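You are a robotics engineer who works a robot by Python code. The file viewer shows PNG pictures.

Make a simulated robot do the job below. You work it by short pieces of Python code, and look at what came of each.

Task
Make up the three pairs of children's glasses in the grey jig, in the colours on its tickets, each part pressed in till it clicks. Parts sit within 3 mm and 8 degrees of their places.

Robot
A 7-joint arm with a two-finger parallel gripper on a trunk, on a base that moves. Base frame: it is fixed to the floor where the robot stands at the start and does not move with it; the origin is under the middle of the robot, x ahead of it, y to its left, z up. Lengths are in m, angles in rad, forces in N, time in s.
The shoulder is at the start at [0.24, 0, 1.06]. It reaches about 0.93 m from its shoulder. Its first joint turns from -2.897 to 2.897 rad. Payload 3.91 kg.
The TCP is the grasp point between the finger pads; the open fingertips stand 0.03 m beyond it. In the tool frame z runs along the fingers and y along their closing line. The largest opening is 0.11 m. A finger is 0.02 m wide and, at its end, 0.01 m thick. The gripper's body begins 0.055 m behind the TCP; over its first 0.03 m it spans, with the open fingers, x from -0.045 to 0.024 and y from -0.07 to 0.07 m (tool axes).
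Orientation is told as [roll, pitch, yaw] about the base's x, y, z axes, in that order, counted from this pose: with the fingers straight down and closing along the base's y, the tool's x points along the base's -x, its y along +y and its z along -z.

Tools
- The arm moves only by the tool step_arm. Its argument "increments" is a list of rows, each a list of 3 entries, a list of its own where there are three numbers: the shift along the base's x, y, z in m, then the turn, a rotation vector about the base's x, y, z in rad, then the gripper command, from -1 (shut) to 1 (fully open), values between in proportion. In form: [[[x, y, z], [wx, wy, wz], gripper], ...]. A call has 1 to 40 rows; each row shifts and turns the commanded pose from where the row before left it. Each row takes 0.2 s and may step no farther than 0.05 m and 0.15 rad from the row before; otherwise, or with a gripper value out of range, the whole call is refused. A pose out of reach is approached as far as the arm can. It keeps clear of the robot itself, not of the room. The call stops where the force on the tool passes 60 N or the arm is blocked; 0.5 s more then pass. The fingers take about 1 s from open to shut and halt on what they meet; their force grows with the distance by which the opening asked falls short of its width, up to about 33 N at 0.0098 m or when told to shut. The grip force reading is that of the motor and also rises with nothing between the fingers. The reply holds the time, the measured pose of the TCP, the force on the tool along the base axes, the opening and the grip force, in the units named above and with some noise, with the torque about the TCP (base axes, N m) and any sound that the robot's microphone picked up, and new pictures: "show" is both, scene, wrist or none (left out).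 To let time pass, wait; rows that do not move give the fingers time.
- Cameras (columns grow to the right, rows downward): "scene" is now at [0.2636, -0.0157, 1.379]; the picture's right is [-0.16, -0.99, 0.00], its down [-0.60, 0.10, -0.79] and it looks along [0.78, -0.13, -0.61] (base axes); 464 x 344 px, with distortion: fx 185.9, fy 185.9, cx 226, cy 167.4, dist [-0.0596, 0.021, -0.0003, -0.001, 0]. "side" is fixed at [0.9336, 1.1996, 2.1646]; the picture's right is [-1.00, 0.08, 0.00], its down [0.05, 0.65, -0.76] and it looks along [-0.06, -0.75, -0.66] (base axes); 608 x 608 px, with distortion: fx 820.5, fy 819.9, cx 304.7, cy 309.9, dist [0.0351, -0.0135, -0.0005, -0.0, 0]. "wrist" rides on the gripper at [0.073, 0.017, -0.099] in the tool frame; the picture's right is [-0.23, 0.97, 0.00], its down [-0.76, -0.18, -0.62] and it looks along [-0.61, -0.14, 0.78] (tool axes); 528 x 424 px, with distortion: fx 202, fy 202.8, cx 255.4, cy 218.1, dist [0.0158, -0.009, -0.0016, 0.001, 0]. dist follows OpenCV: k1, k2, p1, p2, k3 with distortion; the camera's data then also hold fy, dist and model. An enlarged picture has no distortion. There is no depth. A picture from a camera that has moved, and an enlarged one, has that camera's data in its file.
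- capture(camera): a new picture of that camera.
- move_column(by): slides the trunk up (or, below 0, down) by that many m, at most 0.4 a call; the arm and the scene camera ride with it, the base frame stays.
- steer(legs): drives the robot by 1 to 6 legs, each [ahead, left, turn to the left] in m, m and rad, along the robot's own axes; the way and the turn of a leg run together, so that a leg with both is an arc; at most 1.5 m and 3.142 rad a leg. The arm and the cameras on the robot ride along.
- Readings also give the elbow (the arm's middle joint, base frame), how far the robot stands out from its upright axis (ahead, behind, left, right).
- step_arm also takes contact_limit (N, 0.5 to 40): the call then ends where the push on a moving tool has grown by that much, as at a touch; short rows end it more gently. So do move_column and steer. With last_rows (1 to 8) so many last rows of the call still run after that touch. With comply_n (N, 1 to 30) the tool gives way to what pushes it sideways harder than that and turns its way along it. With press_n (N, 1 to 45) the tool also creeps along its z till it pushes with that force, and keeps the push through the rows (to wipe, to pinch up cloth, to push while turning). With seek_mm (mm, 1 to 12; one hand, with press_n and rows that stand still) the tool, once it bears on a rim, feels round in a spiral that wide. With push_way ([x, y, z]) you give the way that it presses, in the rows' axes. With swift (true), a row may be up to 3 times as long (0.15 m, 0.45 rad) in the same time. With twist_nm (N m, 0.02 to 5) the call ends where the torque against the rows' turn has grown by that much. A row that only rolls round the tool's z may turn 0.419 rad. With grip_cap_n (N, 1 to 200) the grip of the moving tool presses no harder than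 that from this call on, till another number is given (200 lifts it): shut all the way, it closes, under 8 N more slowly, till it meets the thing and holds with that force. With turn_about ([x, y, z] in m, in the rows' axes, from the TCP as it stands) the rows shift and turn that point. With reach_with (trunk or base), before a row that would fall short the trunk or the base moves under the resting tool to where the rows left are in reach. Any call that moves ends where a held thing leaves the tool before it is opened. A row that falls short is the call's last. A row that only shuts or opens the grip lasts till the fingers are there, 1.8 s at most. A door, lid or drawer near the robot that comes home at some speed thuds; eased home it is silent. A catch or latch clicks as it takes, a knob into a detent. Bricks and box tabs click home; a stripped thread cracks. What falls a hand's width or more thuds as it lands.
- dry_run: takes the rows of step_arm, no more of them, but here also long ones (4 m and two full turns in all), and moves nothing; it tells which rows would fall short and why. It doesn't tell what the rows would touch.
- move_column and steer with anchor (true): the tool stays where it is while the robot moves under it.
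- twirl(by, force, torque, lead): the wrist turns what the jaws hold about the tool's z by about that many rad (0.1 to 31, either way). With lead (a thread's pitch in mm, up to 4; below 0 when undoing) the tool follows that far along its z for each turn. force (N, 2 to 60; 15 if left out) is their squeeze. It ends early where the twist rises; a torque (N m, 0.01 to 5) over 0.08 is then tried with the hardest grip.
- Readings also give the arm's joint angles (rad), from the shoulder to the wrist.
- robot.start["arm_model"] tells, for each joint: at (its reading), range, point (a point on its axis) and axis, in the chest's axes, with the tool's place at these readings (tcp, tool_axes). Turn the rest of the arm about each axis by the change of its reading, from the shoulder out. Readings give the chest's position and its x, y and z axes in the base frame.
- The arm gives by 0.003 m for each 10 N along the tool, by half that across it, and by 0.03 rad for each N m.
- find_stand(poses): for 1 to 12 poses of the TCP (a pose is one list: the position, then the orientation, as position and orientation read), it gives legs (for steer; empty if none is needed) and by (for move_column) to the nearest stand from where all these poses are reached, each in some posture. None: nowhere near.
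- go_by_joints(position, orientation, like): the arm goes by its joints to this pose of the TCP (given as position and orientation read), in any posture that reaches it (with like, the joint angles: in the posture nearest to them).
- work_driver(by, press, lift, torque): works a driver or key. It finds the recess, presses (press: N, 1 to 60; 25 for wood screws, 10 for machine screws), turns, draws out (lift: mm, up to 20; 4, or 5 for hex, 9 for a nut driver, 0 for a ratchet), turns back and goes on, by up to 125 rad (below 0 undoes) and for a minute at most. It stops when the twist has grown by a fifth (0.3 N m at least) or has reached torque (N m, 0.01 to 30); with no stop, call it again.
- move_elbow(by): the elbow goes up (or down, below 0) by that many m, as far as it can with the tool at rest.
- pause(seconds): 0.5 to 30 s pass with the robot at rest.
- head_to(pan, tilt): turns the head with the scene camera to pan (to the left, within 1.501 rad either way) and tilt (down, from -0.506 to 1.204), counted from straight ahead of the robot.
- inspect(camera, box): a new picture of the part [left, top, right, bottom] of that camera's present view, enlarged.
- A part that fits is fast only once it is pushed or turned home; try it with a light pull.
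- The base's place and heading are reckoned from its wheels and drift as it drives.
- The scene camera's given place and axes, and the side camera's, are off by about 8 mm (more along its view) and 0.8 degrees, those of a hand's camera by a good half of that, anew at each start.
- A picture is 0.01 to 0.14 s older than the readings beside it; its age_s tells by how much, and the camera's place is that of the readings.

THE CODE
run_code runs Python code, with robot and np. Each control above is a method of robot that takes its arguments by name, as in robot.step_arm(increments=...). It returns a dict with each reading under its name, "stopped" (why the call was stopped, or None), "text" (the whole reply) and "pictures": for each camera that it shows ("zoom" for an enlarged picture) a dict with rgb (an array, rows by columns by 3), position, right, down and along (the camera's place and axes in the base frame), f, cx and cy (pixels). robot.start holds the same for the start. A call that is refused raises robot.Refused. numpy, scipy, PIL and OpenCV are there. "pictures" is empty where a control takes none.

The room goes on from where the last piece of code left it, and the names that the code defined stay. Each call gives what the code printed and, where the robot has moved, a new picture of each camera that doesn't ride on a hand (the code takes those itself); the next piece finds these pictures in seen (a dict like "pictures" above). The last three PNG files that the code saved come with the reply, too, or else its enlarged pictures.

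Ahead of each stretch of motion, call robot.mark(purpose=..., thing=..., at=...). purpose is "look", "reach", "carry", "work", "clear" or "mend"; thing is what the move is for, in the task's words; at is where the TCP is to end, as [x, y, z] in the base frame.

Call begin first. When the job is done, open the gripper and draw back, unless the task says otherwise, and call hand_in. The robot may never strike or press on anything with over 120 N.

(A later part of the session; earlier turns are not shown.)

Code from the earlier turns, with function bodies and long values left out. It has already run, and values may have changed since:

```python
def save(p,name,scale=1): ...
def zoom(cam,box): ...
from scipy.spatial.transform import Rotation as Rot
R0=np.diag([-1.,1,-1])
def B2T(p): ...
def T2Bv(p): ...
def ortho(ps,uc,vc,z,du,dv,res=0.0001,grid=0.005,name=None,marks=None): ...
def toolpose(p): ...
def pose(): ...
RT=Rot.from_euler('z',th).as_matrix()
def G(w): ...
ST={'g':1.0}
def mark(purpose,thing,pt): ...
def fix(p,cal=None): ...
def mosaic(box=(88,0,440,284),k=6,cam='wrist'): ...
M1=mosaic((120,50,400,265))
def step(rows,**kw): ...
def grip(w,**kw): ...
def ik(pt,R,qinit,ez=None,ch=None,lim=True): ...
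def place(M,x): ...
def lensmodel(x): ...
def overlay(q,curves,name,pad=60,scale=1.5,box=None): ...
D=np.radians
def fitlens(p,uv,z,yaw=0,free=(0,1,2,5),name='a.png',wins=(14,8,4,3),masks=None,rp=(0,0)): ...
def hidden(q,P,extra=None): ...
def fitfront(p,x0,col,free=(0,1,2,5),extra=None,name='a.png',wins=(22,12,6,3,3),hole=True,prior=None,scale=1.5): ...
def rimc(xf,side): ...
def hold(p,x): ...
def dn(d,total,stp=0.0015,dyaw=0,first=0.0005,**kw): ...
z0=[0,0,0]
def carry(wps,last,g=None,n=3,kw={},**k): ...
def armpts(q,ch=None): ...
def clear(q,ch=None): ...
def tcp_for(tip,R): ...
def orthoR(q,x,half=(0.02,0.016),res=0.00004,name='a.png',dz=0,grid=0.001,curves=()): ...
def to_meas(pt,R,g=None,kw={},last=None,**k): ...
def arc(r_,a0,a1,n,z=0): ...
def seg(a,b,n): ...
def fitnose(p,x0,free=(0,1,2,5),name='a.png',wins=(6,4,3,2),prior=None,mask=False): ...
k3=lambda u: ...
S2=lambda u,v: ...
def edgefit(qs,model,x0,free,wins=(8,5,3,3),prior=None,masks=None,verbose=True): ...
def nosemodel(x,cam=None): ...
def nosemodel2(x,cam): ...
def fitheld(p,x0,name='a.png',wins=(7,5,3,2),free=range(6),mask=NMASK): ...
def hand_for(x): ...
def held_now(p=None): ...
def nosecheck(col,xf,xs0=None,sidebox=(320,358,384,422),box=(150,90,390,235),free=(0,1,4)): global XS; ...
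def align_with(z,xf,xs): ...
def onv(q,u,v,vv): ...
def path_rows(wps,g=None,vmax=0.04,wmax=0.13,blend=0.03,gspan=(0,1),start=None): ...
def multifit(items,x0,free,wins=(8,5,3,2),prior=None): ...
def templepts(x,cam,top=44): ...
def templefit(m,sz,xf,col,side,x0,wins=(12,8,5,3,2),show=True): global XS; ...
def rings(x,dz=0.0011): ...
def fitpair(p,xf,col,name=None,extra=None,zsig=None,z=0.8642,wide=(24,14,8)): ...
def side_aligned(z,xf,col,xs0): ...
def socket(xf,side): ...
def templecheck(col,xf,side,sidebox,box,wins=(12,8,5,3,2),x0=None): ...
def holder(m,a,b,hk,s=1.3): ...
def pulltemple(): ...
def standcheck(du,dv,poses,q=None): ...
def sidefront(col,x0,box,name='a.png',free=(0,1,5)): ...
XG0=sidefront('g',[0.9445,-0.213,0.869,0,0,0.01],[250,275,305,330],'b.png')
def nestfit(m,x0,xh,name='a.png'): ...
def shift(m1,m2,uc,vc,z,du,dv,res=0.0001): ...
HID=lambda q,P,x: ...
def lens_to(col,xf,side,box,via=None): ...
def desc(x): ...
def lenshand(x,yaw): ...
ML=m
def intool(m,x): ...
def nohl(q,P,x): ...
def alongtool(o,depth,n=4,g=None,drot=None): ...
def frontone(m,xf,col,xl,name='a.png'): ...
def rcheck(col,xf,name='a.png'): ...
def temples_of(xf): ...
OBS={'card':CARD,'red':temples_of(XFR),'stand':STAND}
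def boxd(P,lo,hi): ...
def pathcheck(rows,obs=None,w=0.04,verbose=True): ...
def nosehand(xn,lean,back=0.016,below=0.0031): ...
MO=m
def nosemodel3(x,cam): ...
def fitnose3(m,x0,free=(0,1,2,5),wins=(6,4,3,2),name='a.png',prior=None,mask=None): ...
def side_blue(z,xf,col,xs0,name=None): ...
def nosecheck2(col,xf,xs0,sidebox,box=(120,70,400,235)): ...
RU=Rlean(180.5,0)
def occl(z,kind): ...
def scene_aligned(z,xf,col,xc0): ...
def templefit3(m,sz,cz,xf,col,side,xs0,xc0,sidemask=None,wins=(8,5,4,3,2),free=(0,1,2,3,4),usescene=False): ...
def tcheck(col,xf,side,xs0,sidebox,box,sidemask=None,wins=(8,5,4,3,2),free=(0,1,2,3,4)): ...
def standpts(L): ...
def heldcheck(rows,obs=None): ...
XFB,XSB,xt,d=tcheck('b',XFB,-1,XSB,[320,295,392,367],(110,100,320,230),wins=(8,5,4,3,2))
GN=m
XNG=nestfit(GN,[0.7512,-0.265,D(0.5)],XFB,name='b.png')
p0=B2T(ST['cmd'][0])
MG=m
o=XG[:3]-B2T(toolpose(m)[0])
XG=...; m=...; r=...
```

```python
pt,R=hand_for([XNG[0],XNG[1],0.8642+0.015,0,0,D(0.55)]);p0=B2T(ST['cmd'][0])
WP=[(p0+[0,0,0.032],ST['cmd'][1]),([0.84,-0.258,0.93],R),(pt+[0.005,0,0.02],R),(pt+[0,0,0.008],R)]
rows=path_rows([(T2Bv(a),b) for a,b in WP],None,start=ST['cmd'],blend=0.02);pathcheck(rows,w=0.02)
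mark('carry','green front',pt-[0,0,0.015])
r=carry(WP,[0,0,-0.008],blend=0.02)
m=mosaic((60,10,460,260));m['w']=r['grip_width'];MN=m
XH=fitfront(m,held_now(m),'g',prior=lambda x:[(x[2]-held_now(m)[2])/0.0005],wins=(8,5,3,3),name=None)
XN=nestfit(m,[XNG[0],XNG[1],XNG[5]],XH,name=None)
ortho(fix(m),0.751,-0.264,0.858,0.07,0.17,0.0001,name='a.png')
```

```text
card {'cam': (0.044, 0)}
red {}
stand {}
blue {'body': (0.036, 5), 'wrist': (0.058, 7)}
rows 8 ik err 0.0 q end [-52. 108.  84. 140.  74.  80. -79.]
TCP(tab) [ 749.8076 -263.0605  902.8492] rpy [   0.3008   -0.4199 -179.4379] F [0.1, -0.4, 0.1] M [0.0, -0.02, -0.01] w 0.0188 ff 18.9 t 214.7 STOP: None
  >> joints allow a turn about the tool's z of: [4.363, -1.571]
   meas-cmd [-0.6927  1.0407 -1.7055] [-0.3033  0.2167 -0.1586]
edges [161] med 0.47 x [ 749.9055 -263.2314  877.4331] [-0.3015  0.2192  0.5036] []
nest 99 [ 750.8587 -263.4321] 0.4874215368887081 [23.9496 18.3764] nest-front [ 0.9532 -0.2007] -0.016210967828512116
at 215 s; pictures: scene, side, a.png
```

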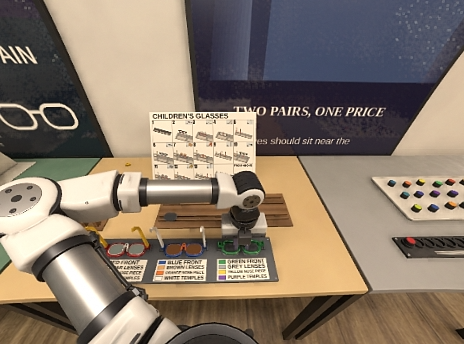

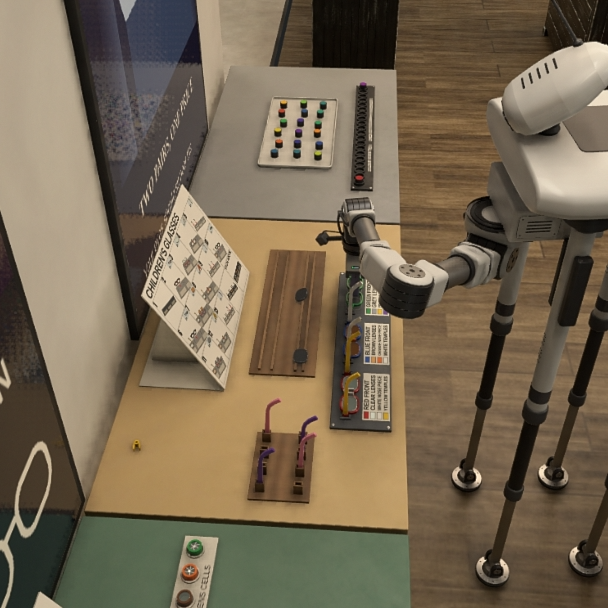

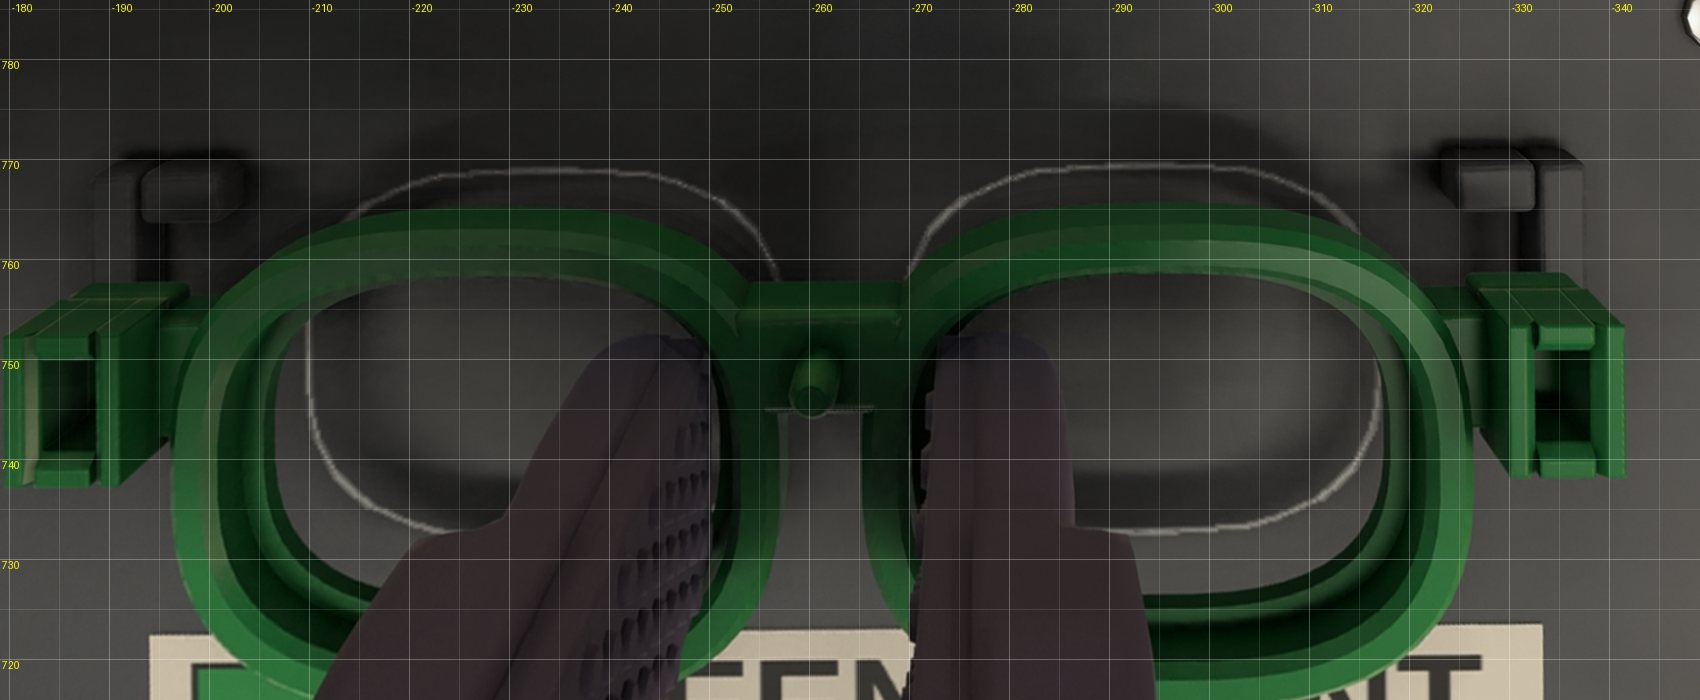

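```python
r=dn(XN[:2]-XH[:2],0.0165,stp=0.002,first=0.0015,contact_limit=4)
m=mosaic((60,40,460,260));m['w']=ST['r']['grip_width']
XH=fitfront(m,held_now(m),'g',prior=lambda x:[(x[2]-held_now(m)[2])/0.0005],wins=(8,5,3,3),name=None)
save(m,'a.png',0.6);save(zoom('scene',[205,222,282,279]),'b.png',2)
```

```text
TCP(tab) [ 752.6496 -262.6502  888.6341] rpy [   0.0868   -0.2815 -179.4065] F [-0.2, 0.2, 1.6] M [0.03, -0.01, 0.02] w 0.0187 ff 19.0 t 217.2 STOP: stopped in row 9: the force on the tool changed by as much as was asked; the commanded pose now lies on the row's line, as far along as the tool got
  >> joints allow a turn about the tool's z of: [4.363, -1.571]
  >> stopped in row 9: the force on the tool changed by as much as was asked; the commanded pose now lies on the row's line, as far along as the tool got
   meas-cmd [0. 0. 0.] [0. 0. 0.]
edges [162] med 0.25 x [ 752.9113 -262.7024  863.2918] [-0.0871  0.0814  0.6236] []
at 217 s; pictures: scene, side, a.png, b.png
```

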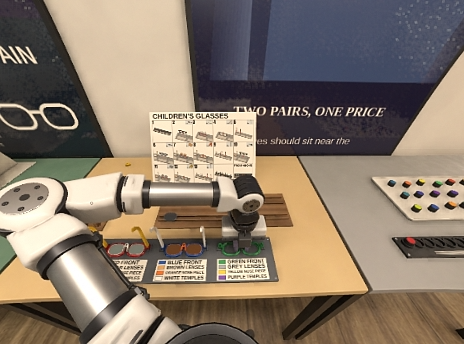

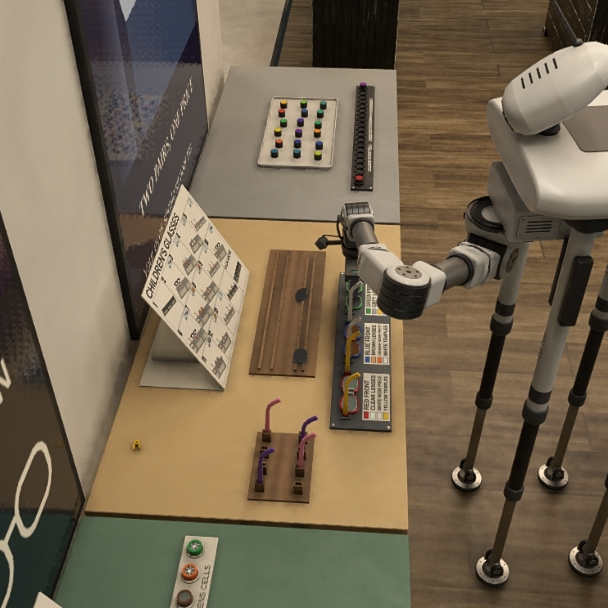

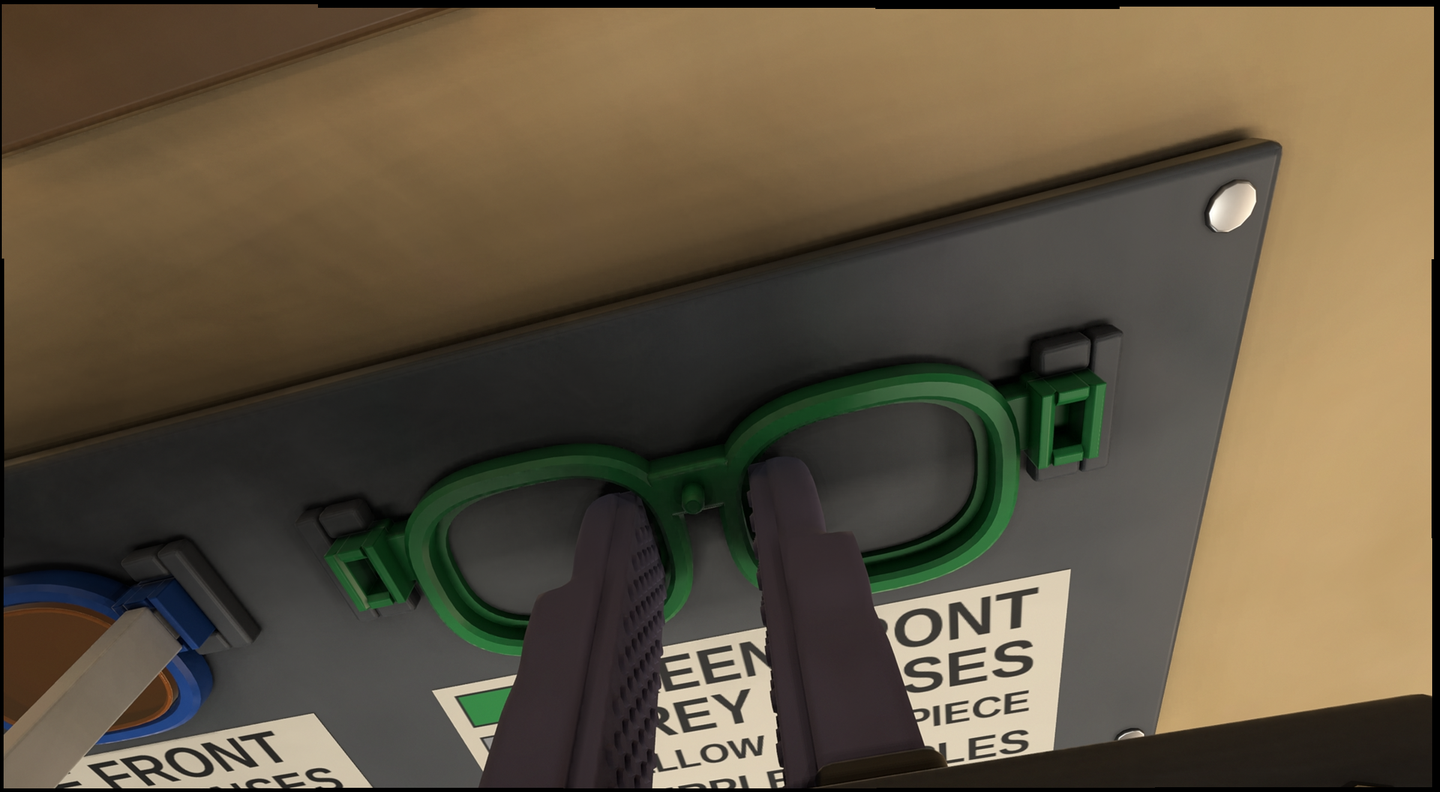

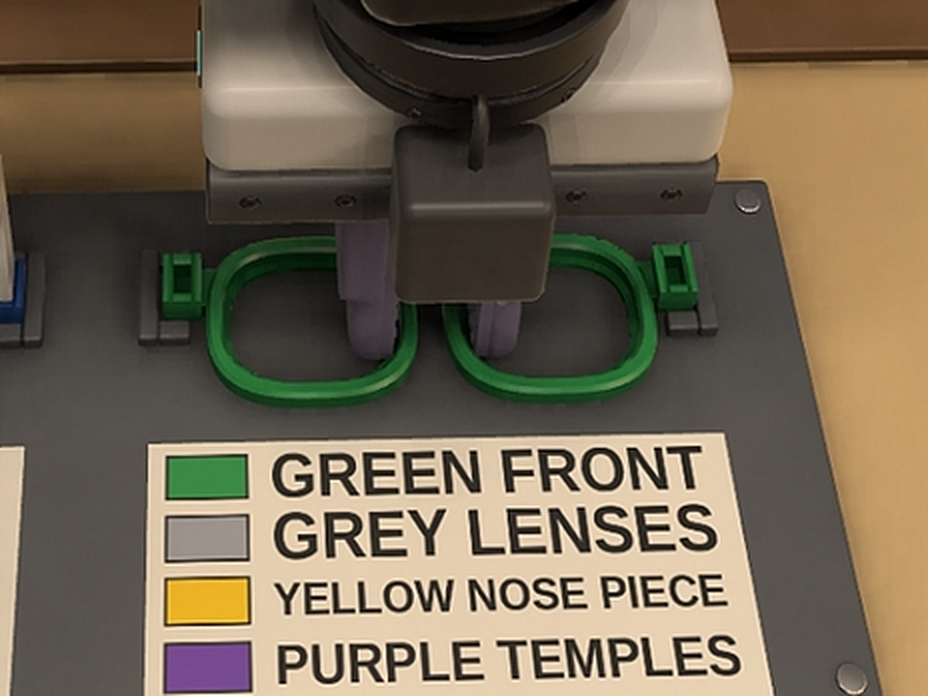

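```python
XFG=XH.copy();XFG[:3]=[0.7518,-0.2632,0.8642];XFG[3:5]=0
q=fix(M1);x0=np.array([0.884,-0.252,0.867,0,D(20),0])
x=multifit([(q,lensmodel,None)],x0,[0,1],wins=(24,14,8));x=multifit([(q,lensmodel,None)],x,range(6),wins=(10,6,4,3,2));desc(x);XGT=x
overlay(q,[lensmodel(x)[0]],'a.png',scale=3,pad=60)
SR=mosaic((280,275,335,320),cam='side');sa=align_with(SR,XFB*[1,1,0,1,1,1]+[0,0,0.8642,0,0,0],XSB)
x2=multifit([(sa,lensmodel,None)],x,[0,1],wins=(10,6,4));overlay(sa,[lensmodel(x2)[0]],'b.png',scale=4,pad=40)
```

```text
edges [120] med 2.87 x [ 885.0243 -249.3221  867.    ] [ 0. 20.  0.] []
edges [119] med 0.23 x [ 884.9523 -248.9515  865.7168] [ 1.5079 24.015   1.8753] []
centre [ 884.9523 -248.9515  865.7168] tilt 24.05945275823383 toward az -1.8254636019777455 short axis [ 0.913   0.0299 -0.407 ] long axis [-0.022   0.9995  0.024 ] lowest bottom z 854.3587081730166
edges [118] med 0.97 x [ 884.629  -248.9515  865.7168] [ 1.5079 24.015   1.8753] []
at 217 s; pictures: a.png, b.png
```

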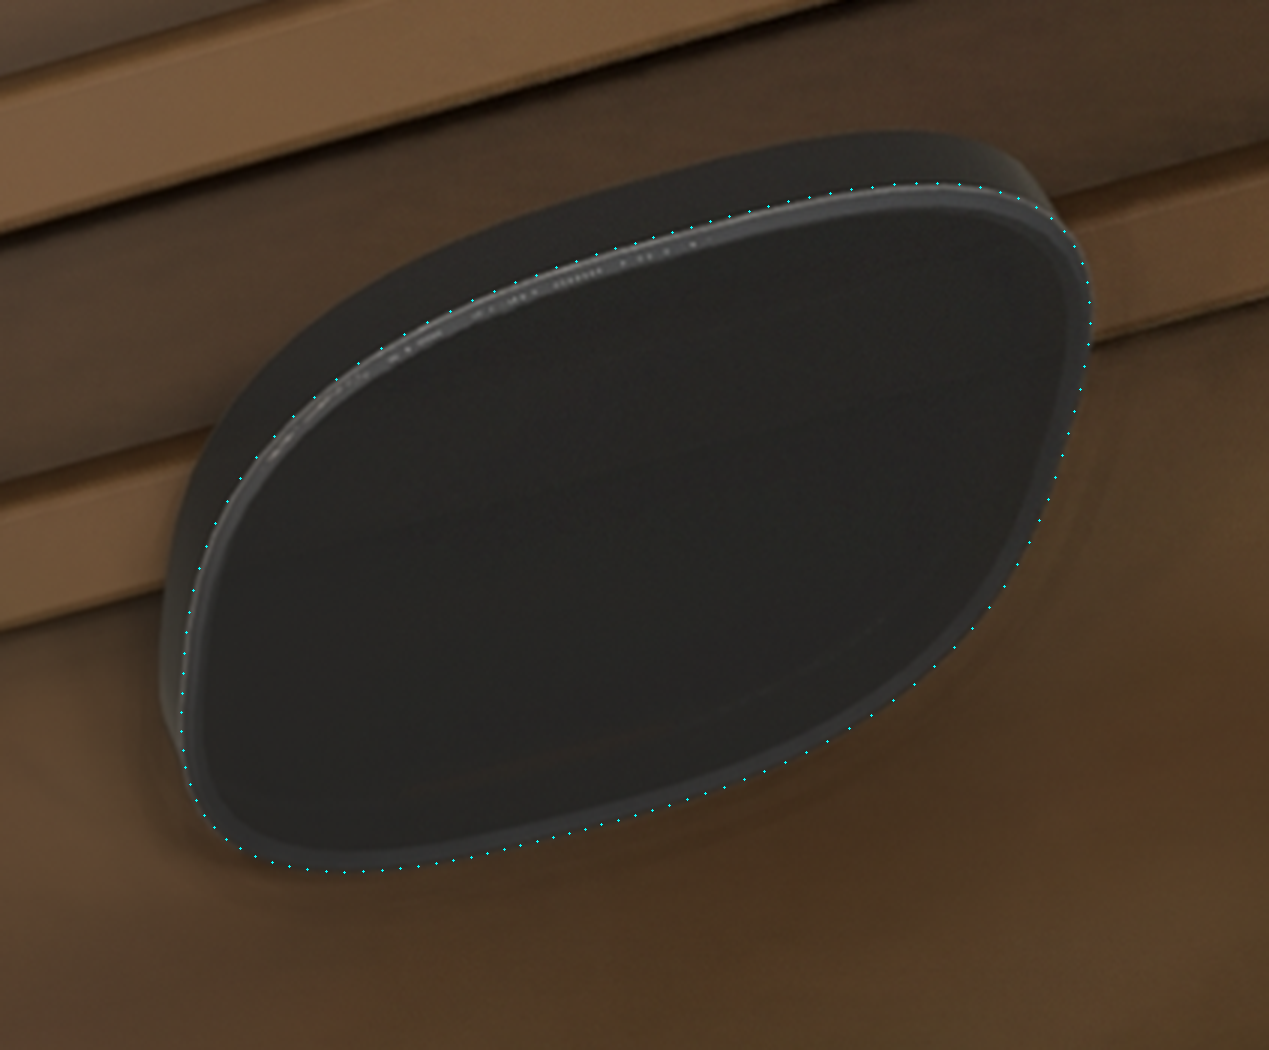

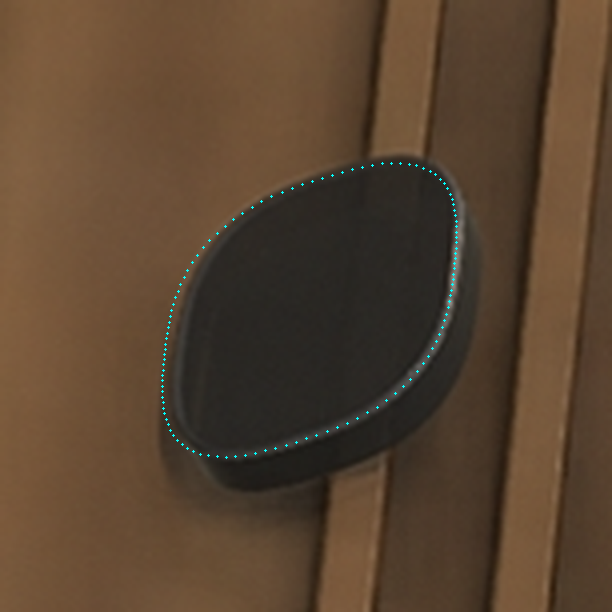

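```python
m=mosaic((200,110,390,200));m['w']=ST['r']['grip_width'];q=fix(m);t,R=q['tool'];w_=m['w']/2
cs=[B2T(t+np.array([[x_,s*(w_+y_),0.03] for x_ in(0.009,0.010,0.011) for y_ in(0,0.005,0.010)])@R.T) for s in(1,-1)]
XH=fitfront(m,held_now(m),'g',prior=lambda x:[(x[2]-held_now(m)[2])/0.0005],wins=(8,5,3,3),name=None)
rect=place(np.array([[0.0081+a*0.00625,-0.062+b*0.0048,0.0045] for a in(-1,1) for b in(-1,1)]),XH)
overlay(q,cs+[rect],'a.png',scale=1.8,pad=70)
```

```text
edges [97] med 0.25 x [ 752.9111 -262.7014  863.3513] [-0.0871  0.0814  0.6328] []
at 217 s; pictures: a.png
```

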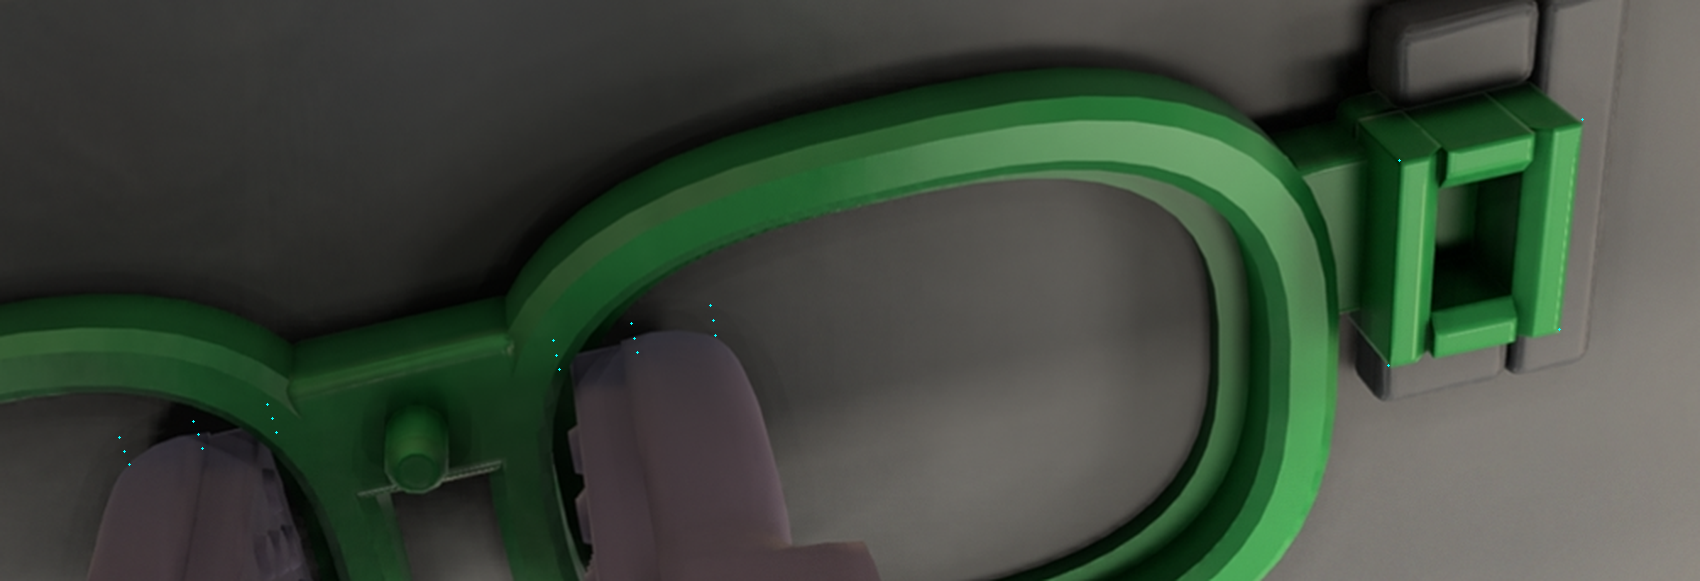

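```python
def endhand(x,depth,off=0.0088):
    """hand square to a lens, closing along its long axis, set off toward the lens's near side"""
    Rp=RT@Rot.from_euler('xyz',x[3:6]).as_matrix();R=np.stack([Rp[:,0],-Rp[:,1],-Rp[:,2]],1)
    return x[:3]-B2T(R@np.array([off,0,depth])),R
xl=np.array([0.8845,-0.2495,0.8668,0,D(25),D(1.0)])
pt,R=endhand(xl,0.0273);zt=B2T(R[:,2]);p0=B2T(ST['cmd'][0]);print(pt,np.degrees(Rot.from_matrix(RT.T@R@R0.T).as_euler('xyz')))
WP=[(p0+[0,0,0.032],ST['cmd'][1]),(pt-zt*0.030,R)]
rows=path_rows([(T2Bv(a),b) for a,b in WP+[(pt,R)]],None,start=ST['cmd'],blend=0.02);pathcheck(rows,w=0.054);print(robot.dry_run(increments=rows)['text'])
```

```text
[ 0.8881 -0.2494  0.8953] [   0.  -25. -179.]
card {'cam': (0.027, 6)}
red {'elb': (0.045, 6), 'upper': (0.043, 6)}
stand {}
blue {'body': (0.034, 1), 'wrist': (0.055, 0), 'elb': (0.052, 6), 'upper': (0.044, 6)}
rows 7 ik err 0.0 q end [-35.  99.  94.  98.  61.  99. -55.]
every row is in reach
at 217 s; pictures: scene, side
```

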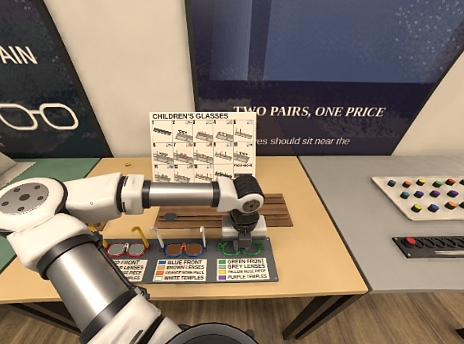

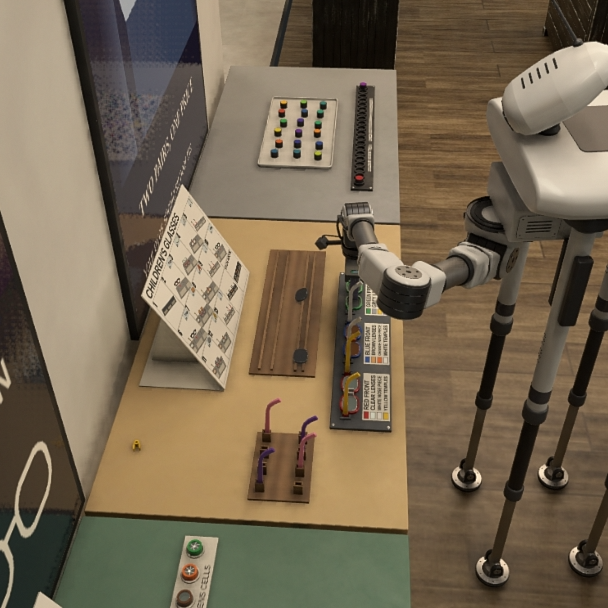

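```python
print(B2T(np.array(ST['r']['elbow'])),np.degrees(ST['r']['joint angles']))
q_=np.array(ST['r']['joint angles']);p,Rr=ST['cmd']
for d_,w_,g_ in rows:
    p=p+np.array(d_);Rr=Rot.from_rotvec(w_).as_matrix()@Rr;q_,e,el=ik(B2T(p),Rr,q_);print(np.round(el,3),np.round(armpts(q_)[0][5],3))
for n_,k in(('MG',MG),('ML',ML),('MO',MO)):print(n_,[a for a in k.keys()])
print(robot.dry_run(increments=rows).keys())
```

```text
[0.6538 0.0777 1.1561] [-50.8787 105.8253  88.2928 140.0882  78.0941  79.0109 -79.9276]
[0.651 0.08  1.162] [ 0.754 -0.262  1.109]
[0.657 0.076 1.163] [ 0.786 -0.26   1.125]
[0.679 0.062 1.15 ] [ 0.848 -0.257  1.123]
[0.704 0.044 1.137] [ 0.91  -0.253  1.118]
[0.729 0.019 1.125] [ 0.972 -0.249  1.111]
[0.733 0.016 1.113] [ 0.979 -0.248  1.09 ]
[0.732 0.019 1.109] [ 0.975 -0.248  1.081]
MG ['position', 'right', 'down', 'along', 'f', 'cx', 'cy', 'rgb', 'w']
ML ['position', 'right', 'down', 'along', 'f', 'cx', 'cy', 'rgb', 'w']
MO ['position', 'right', 'down', 'along', 'f', 'cx', 'cy', 'rgb', 'w']
dict_keys(['stopped', 'text', 'every row is in reach', 'pictures'])
at 217 s; pictures: scene, side
```

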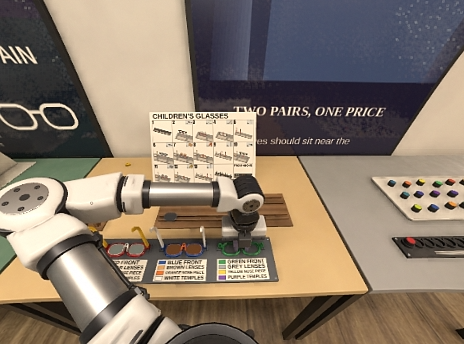

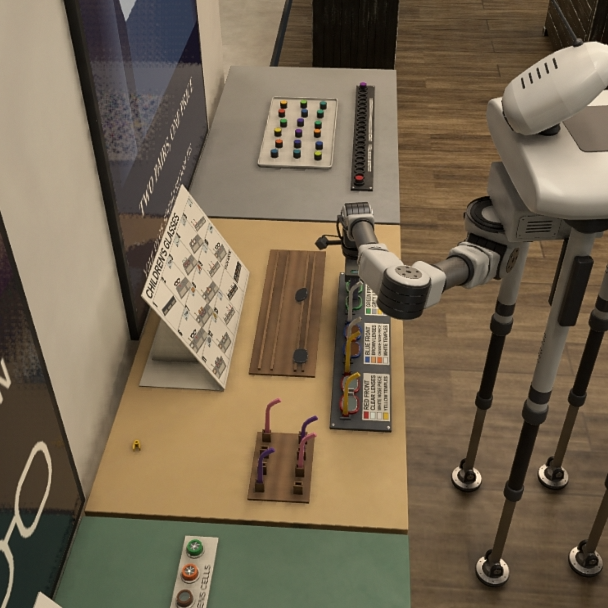

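```python
mark('clear','green front',p0+[0,0,0.025])
grip(0.030)
mark('reach','grey lens',pt)
r=carry(WP,zt*0.014,G(0.054),n=3,gspan=(0.35,1),blend=0.02)
print('elbow',B2T(np.array(r['elbow'])))
m=mosaic((160,40,360,200));m['w']=r['grip_width'];ML=m
x=fitlens(m,xl[:3],0,xl[5],free=(0,1),wins=(30,18,10,5),name=None,masks=HID,rp=xl[3:5])
xl=fitlens(m,x[:3],0,x[5],free=range(6),wins=(8,6,4,3,2),masks=nohl,rp=x[3:5]);desc(xl)
def intool2(m,x):
    t,R=toolpose(m);Rp=RT@Rot.from_euler('xyz',x[3:6]).as_matrix();o=R.T@(T2Bv(x[:3])-t);nn=R.T@Rp[:,2];sh=R.T@Rp[:,0]
    print('in tool',o*1000,'normal',np.degrees(nn[:2]),'axis off',np.degrees(sh[1]));return o
o=intool2(m,xl)
```

```text
TCP(tab) [ 752.6761 -262.2328  888.6462] rpy [   0.0824   -0.29   -179.4062] F [-1.7, -1.2, -0.5] M [0.02, -0.01, 0.0] w 0.0297 ff 0.0 t 217.9 STOP: None
  >> mean force: [-0.13, -0.19, 0.04]
  >> joints allow a turn about the tool's z of: [4.363, -1.571]
   meas-cmd [0.0265 0.4173 0.0121] [0.0043 0.0085 0.0002]
TCP(tab) [ 895.0012 -249.3108  909.3799] rpy [   0.0922  -24.8291 -179.2714] F [-0.3, -0.2, 0.2] M [0.01, -0.03, 0.0] w 0.0537 ff 0.0 t 220.3 STOP: None
  >> joints allow a turn about the tool's z of: [4.014, -2.269]
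   meas-cmd [ 0.1789  0.009  -0.3823] [-0.081  -0.1722 -0.2326]
elbow [0.7312 0.0181 1.1255]
edges [106] med 1.33 x [ 885.0776 -249.1715  866.8   ] [ 0. 25.  1.] []
lens-TCP [ -9.9236   0.1394 -42.5799]
edges [120] med 0.28 x [ 884.1072 -249.1689  865.5533] [ 0.7296 23.6439 -0.2345] []
lens-TCP [-10.8941   0.1419 -43.8266]
centre [ 884.1072 -249.1689  865.5533] tilt 23.654518398152135 toward az -2.0531288557952325 short axis [ 0.916  -0.0037 -0.4011] long axis [0.0092 0.9999 0.0117] lowest bottom z 854.3308998364439
in tool [ 8.5187 -0.3518 44.3484] normal [-1.1991  1.2078] axis off 0.8840825480656851
at 220 s; pictures: scene, side, a.png
```

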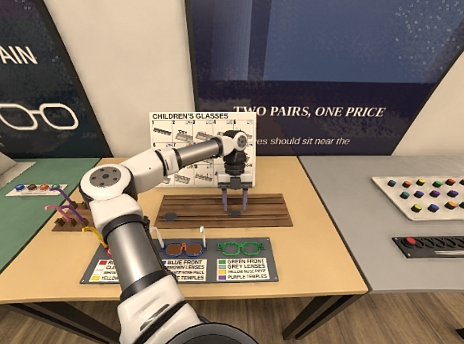

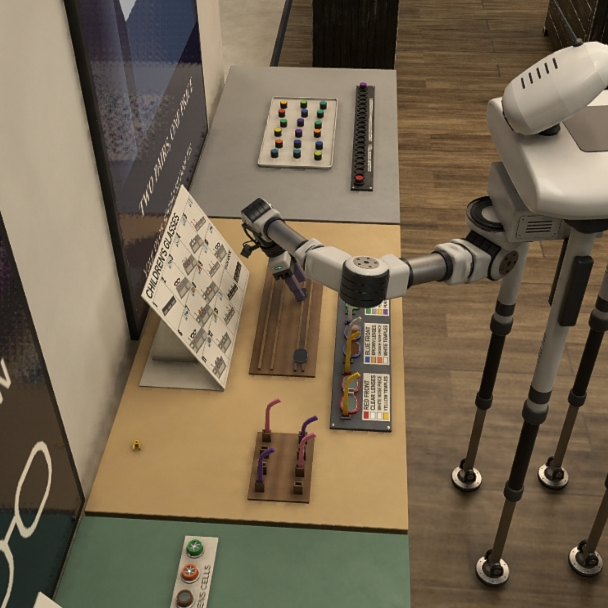

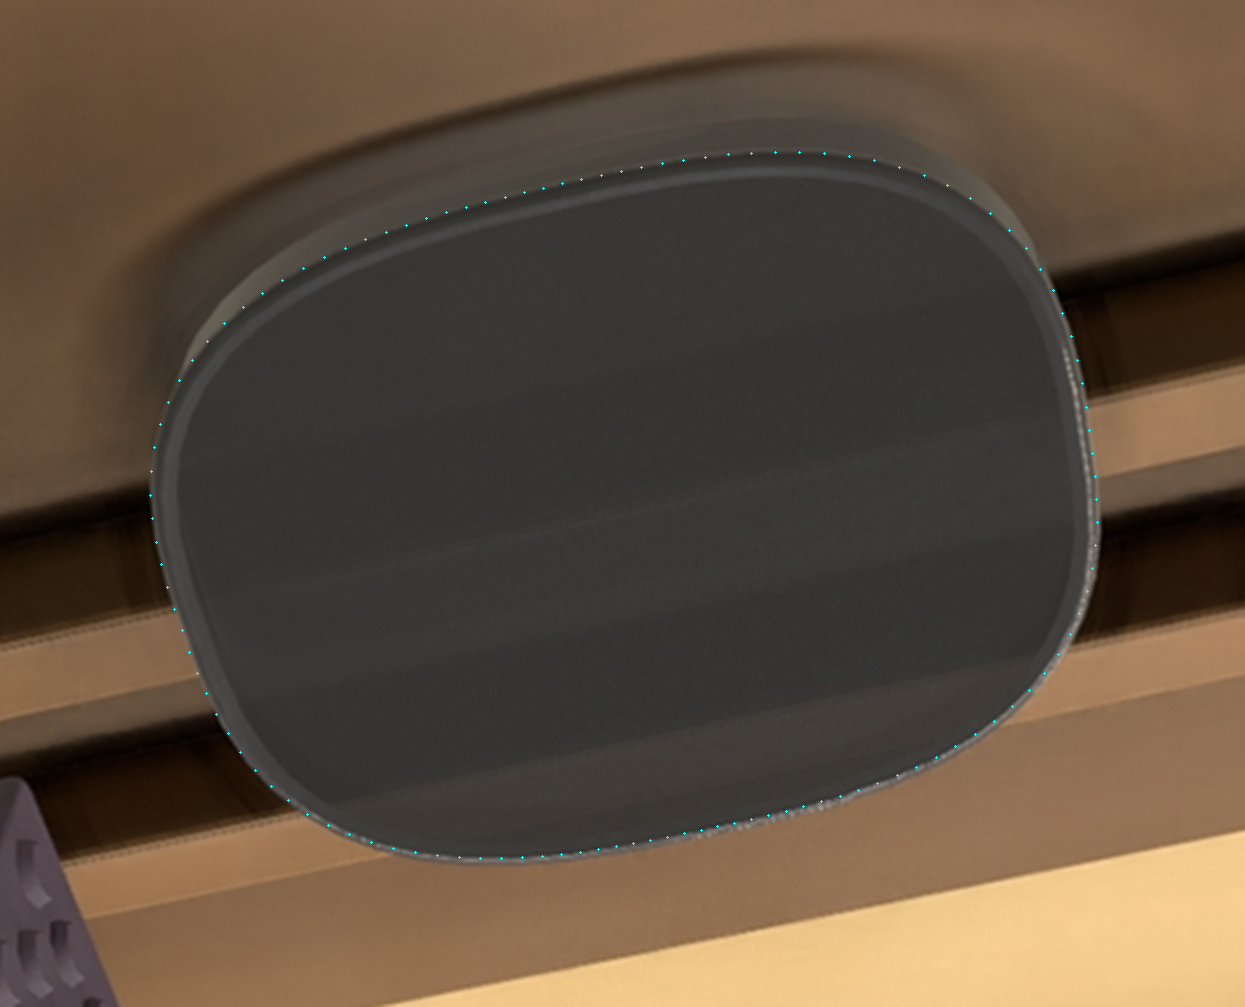

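```python
def satpic(q):
    a=q['rgb'].astype(np.float32);c=(a[...,0]-a[...,2])/(a.max(-1)+8);o=dict(q);o['rgb']=np.repeat((np.clip(c,0.1,0.45)*300)[...,None],3,-1);return o
def facing(x,cam):
    P,T=lensmodel(x);n=Rot.from_euler('xyz',x[3:6]).as_matrix()[:,2];N=np.cross(T,n);N*=np.sign(((P-x[:3])*N).sum(1))[:,None];v=cam-P;return (v*N).sum(1)/np.linalg.norm(v,axis=1)
def fitgrey(m,x0,free=range(6),wins=(6,4,3,2),name='a.png',pic=satpic):
    q=fix(m);f=facing(np.array(x0),B2T(q['position']))
    x=multifit([(q,lensmodel,lambda P:(f>0.12)&~hidden(q,P)),(pic(q),lensmodel,lambda P:(f<0.0)&~hidden(q,P))],x0,list(free),wins=wins)
    if name: overlay(q,[lensmodel(x)[0]],name,scale=2.2)
    return x
xl=fitgrey(ML,xl);desc(xl);o=intool2(ML,xl)
```

```text
edges [40, 73] med 0.24 x [ 884.3469 -249.1698  865.9502] [ 0.0019 24.6655  0.3586] []
centre [ 884.3469 -249.1698  865.9502] tilt 24.665495826461143 toward az 0.3540846005907672 short axis [ 0.9087  0.0057 -0.4173] long axis [-0.0062  1.      0.    ] lowest bottom z 854.5205993380828
in tool [ 8.5696 -0.3471 43.8875] normal [-0.164   0.2485] axis off 0.3364695160873796
at 220 s; pictures: a.png
```

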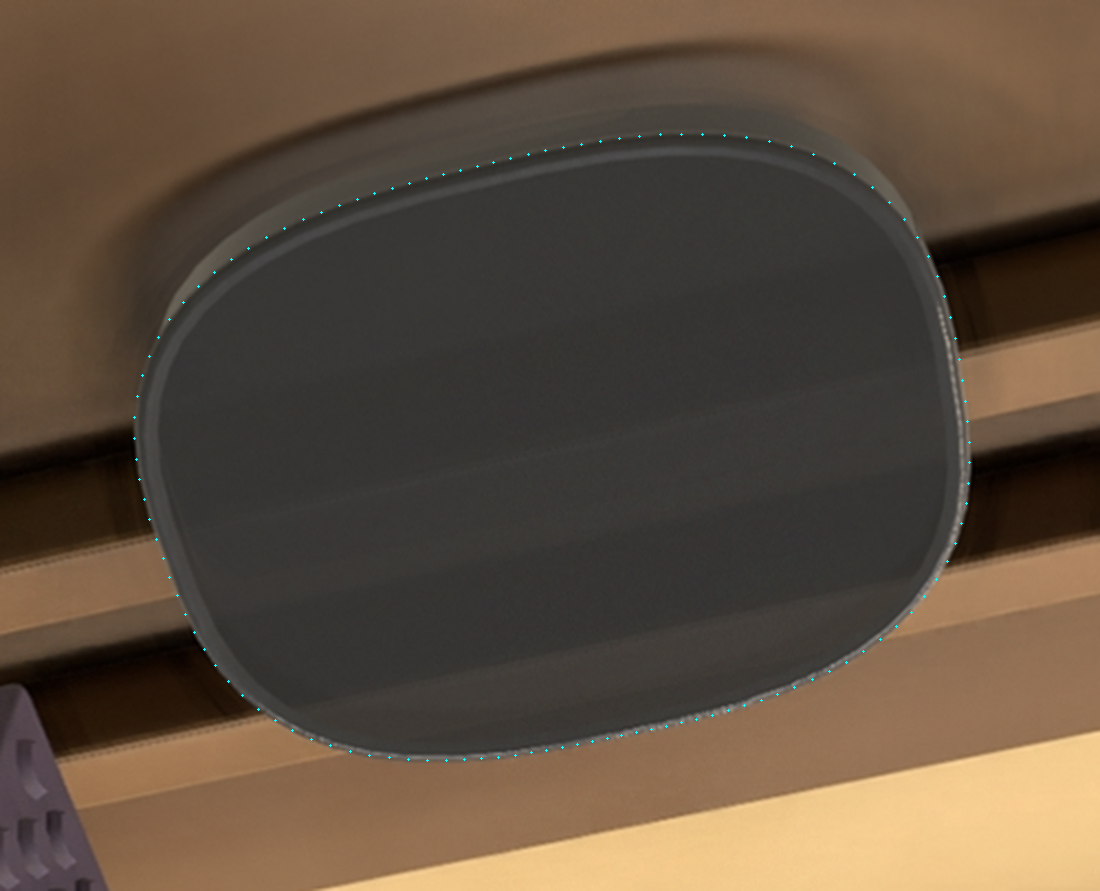

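```python
r=alongtool([o[0]-0.00875,o[1],o[2]],0.0273)
m=mosaic((150,50,370,220));m['w']=r['grip_width']
x=fitgrey(m,xl,free=(0,1),wins=(14,8,5),name=None);xl=fitgrey(m,x);o=intool2(m,xl)
```

```text
TCP(tab) [ 886.4543 -248.9391  895.3312] rpy [   0.1167  -24.7536 -179.1364] F [-0.8, -0.2, -0.9] M [-0.03, -0.03, -0.02] w 0.0537 ff 0.2 t 221.6 STOP: None
  >> joints allow a turn about the tool's z of: [4.014, -2.269]
   meas-cmd [-1.2352  0.151   0.5481] [-0.1018 -0.2481 -0.0873]
edges [40, 74] med 1.57 x [ 882.1959 -249.0863  865.9502] [ 0.0019 24.6655  0.3586] []
edges [41, 74] med 0.21 x [ 882.8803 -249.1599  866.6422] [ 0.0362 24.8444  0.4888] []
in tool [ 8.7643  0.1108 27.551 ] normal [0.0902 0.3103] axis off 0.3398991556943068
at 222 s; pictures: scene, side, a.png
```

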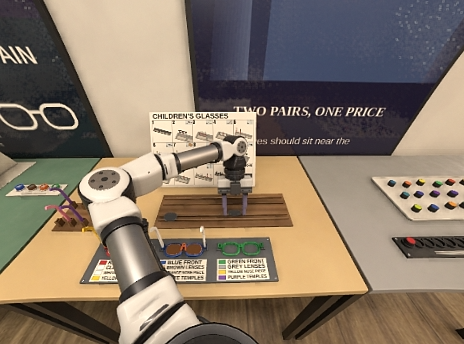

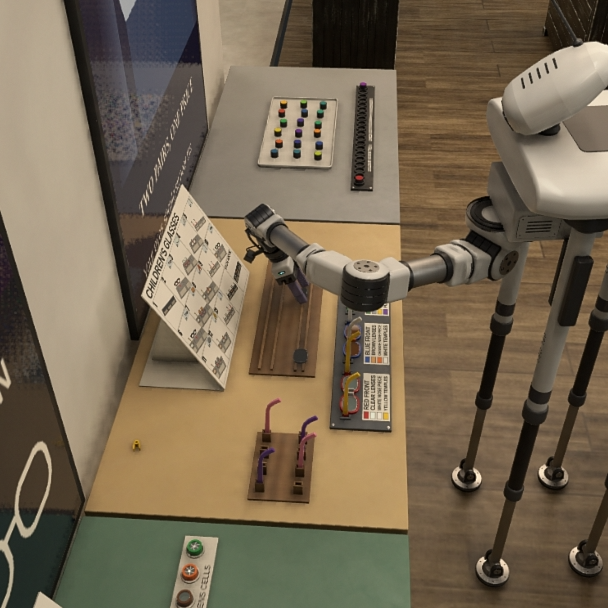

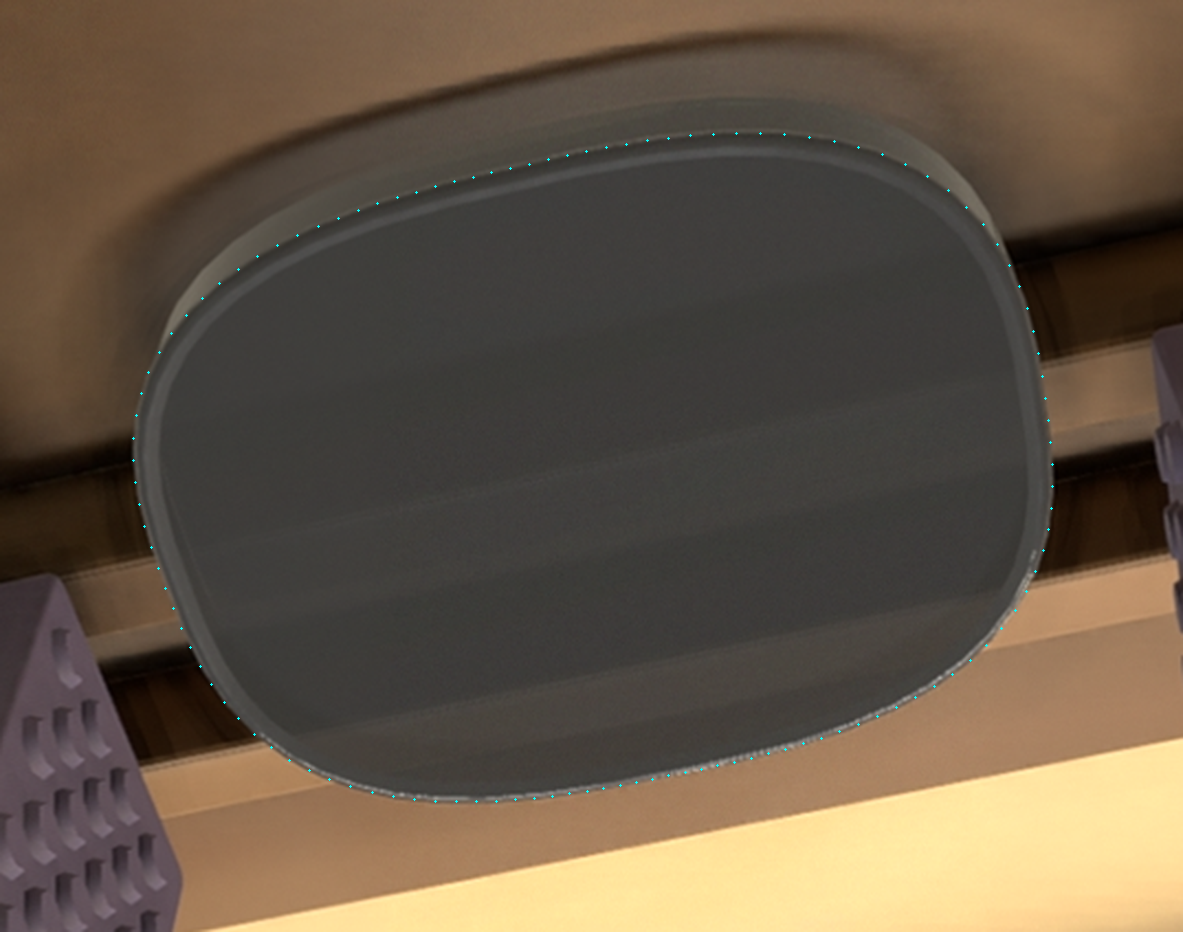

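```python
r=grip(0,grip_cap_n=11)
m=mosaic((150,50,370,220));m['w']=r['grip_width']
x=fitgrey(m,xl,free=(0,1),wins=(14,8,5),name=None);xl=fitgrey(m,x);o=intool2(m,xl);hold(m,xl)
```

```text
TCP(tab) [ 886.3251 -248.8087  895.3201] rpy [   0.135   -24.7502 -179.1251] F [0.7, 0.1, 0.0] M [-0.01, -0.01, -0.05] w 0.0428 ff 7.9 t 222.9 STOP: None
  >> mean force: [0.11, 0.05, 0.1]
  >> joints allow a turn about the tool's z of: [4.014, -2.269]
   meas-cmd [-1.3644  0.2814  0.5369] [-0.1184 -0.2517 -0.0683]
edges [41, 48] med 0.73 x [ 882.8643 -248.8207  866.6422] [ 0.0362 24.8444  0.4888] []
edges [40, 47] med 0.22 x [ 883.3998 -248.9118  867.1403] [ 0.2735 24.5743  0.5451] []
in tool [ 9.1401 -0.0048 26.8165] normal [-0.1778  0.5457] axis off 0.3003289573096558
at 223 s; pictures: scene, side, a.png
```

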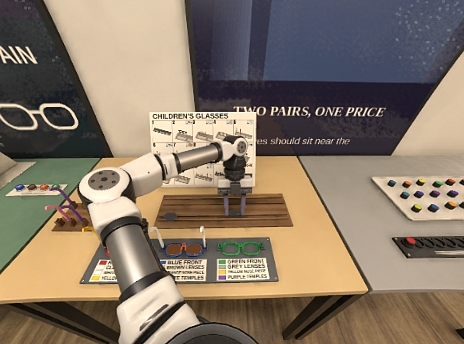

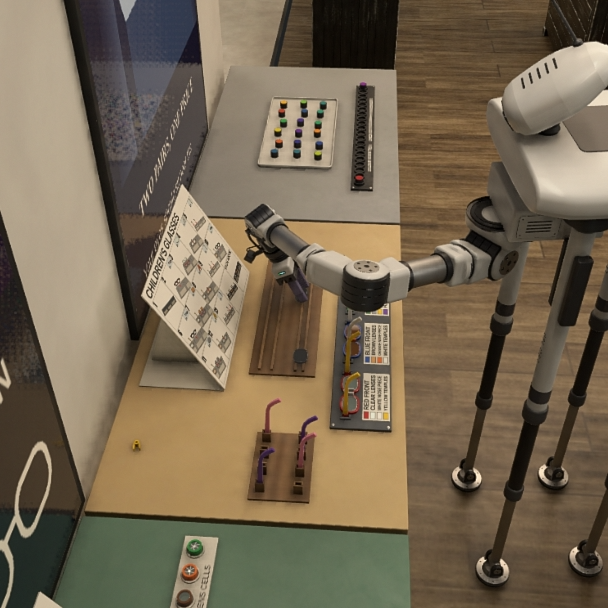

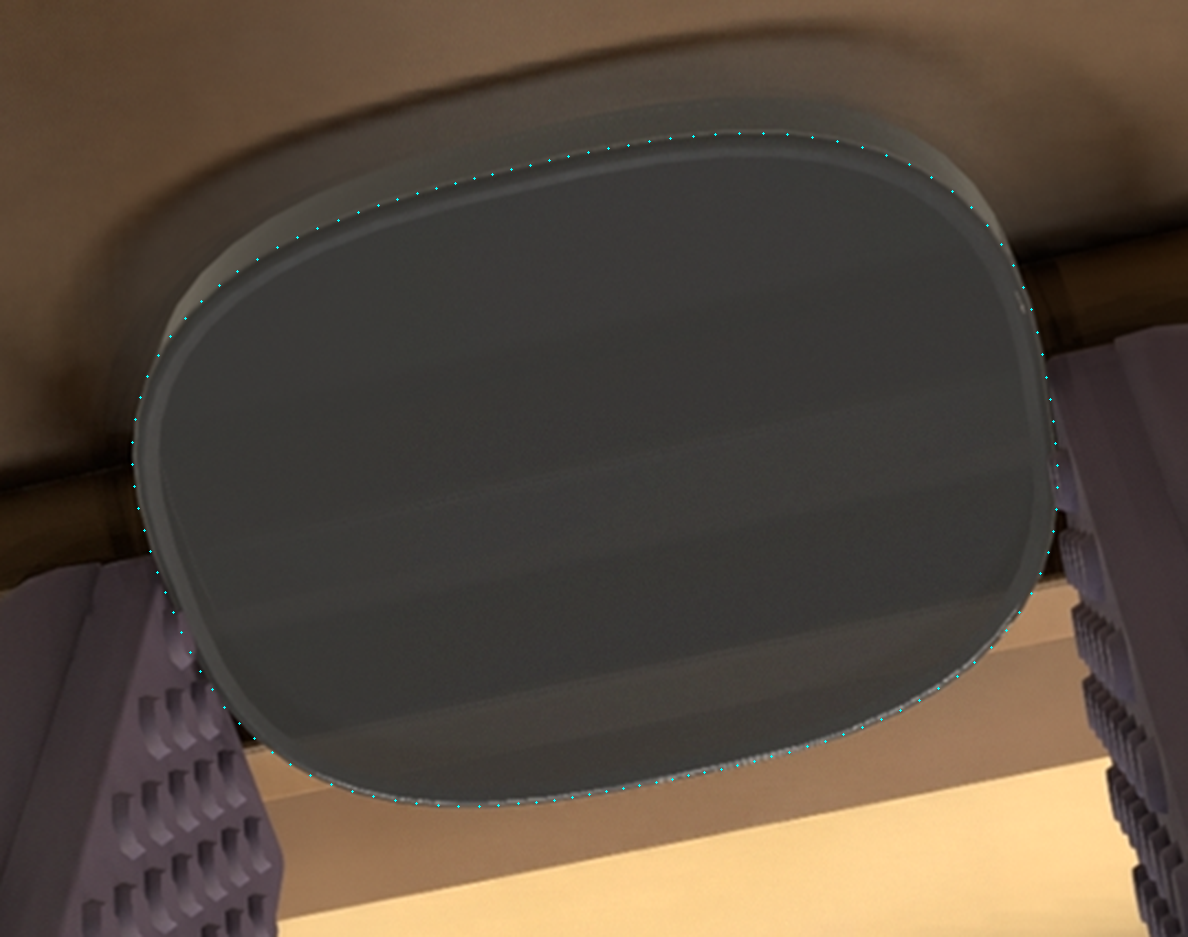

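```python
ST['lin']=(np.array([0.0088,0,0.0275]),ST['lin'][1])
c=rimc(XFG,-1);pt,R=hand_for(np.r_[c[:2],0.8748,0,0,XFG[5]]);mark('carry','grey lens',pt-[0,0,0.008])
zt=B2T(pose()[1][:,2]);r=step([[T2Bv(-zt*k).tolist(),z0,ST['g']] for k in(0.003,0.005,0.005)],grip_cap_n=14)
m=mosaic((150,50,370,220));m['w']=r['grip_width'];LG=m
xl=fitgrey(m,held_now(m),wins=(5,4,3,2));o=intool2(m,xl)
```

```text
TCP(tab) [ 892.3615 -249.7671  906.7002] rpy [   0.1808  -24.7461 -179.2118] F [-0.7, 0.5, -0.2] M [0.01, 0.01, -0.02] w 0.0424 ff 12.2 t 224.0 STOP: None
  >> joints allow a turn about the tool's z of: [4.014, -2.269]
   meas-cmd [-0.7695 -0.7908  0.1112] [-0.16   -0.2564 -0.1358]
edges [41, 47] med 0.2 x [ 889.2978 -249.8849  878.3578] [ 0.1625 24.4185  0.5327] []
in tool [ 9.0805 -0.0097 27.0229] normal [-0.3285  0.4489] axis off 0.2336695094366591
at 224 s; pictures: scene, side, a.png
```

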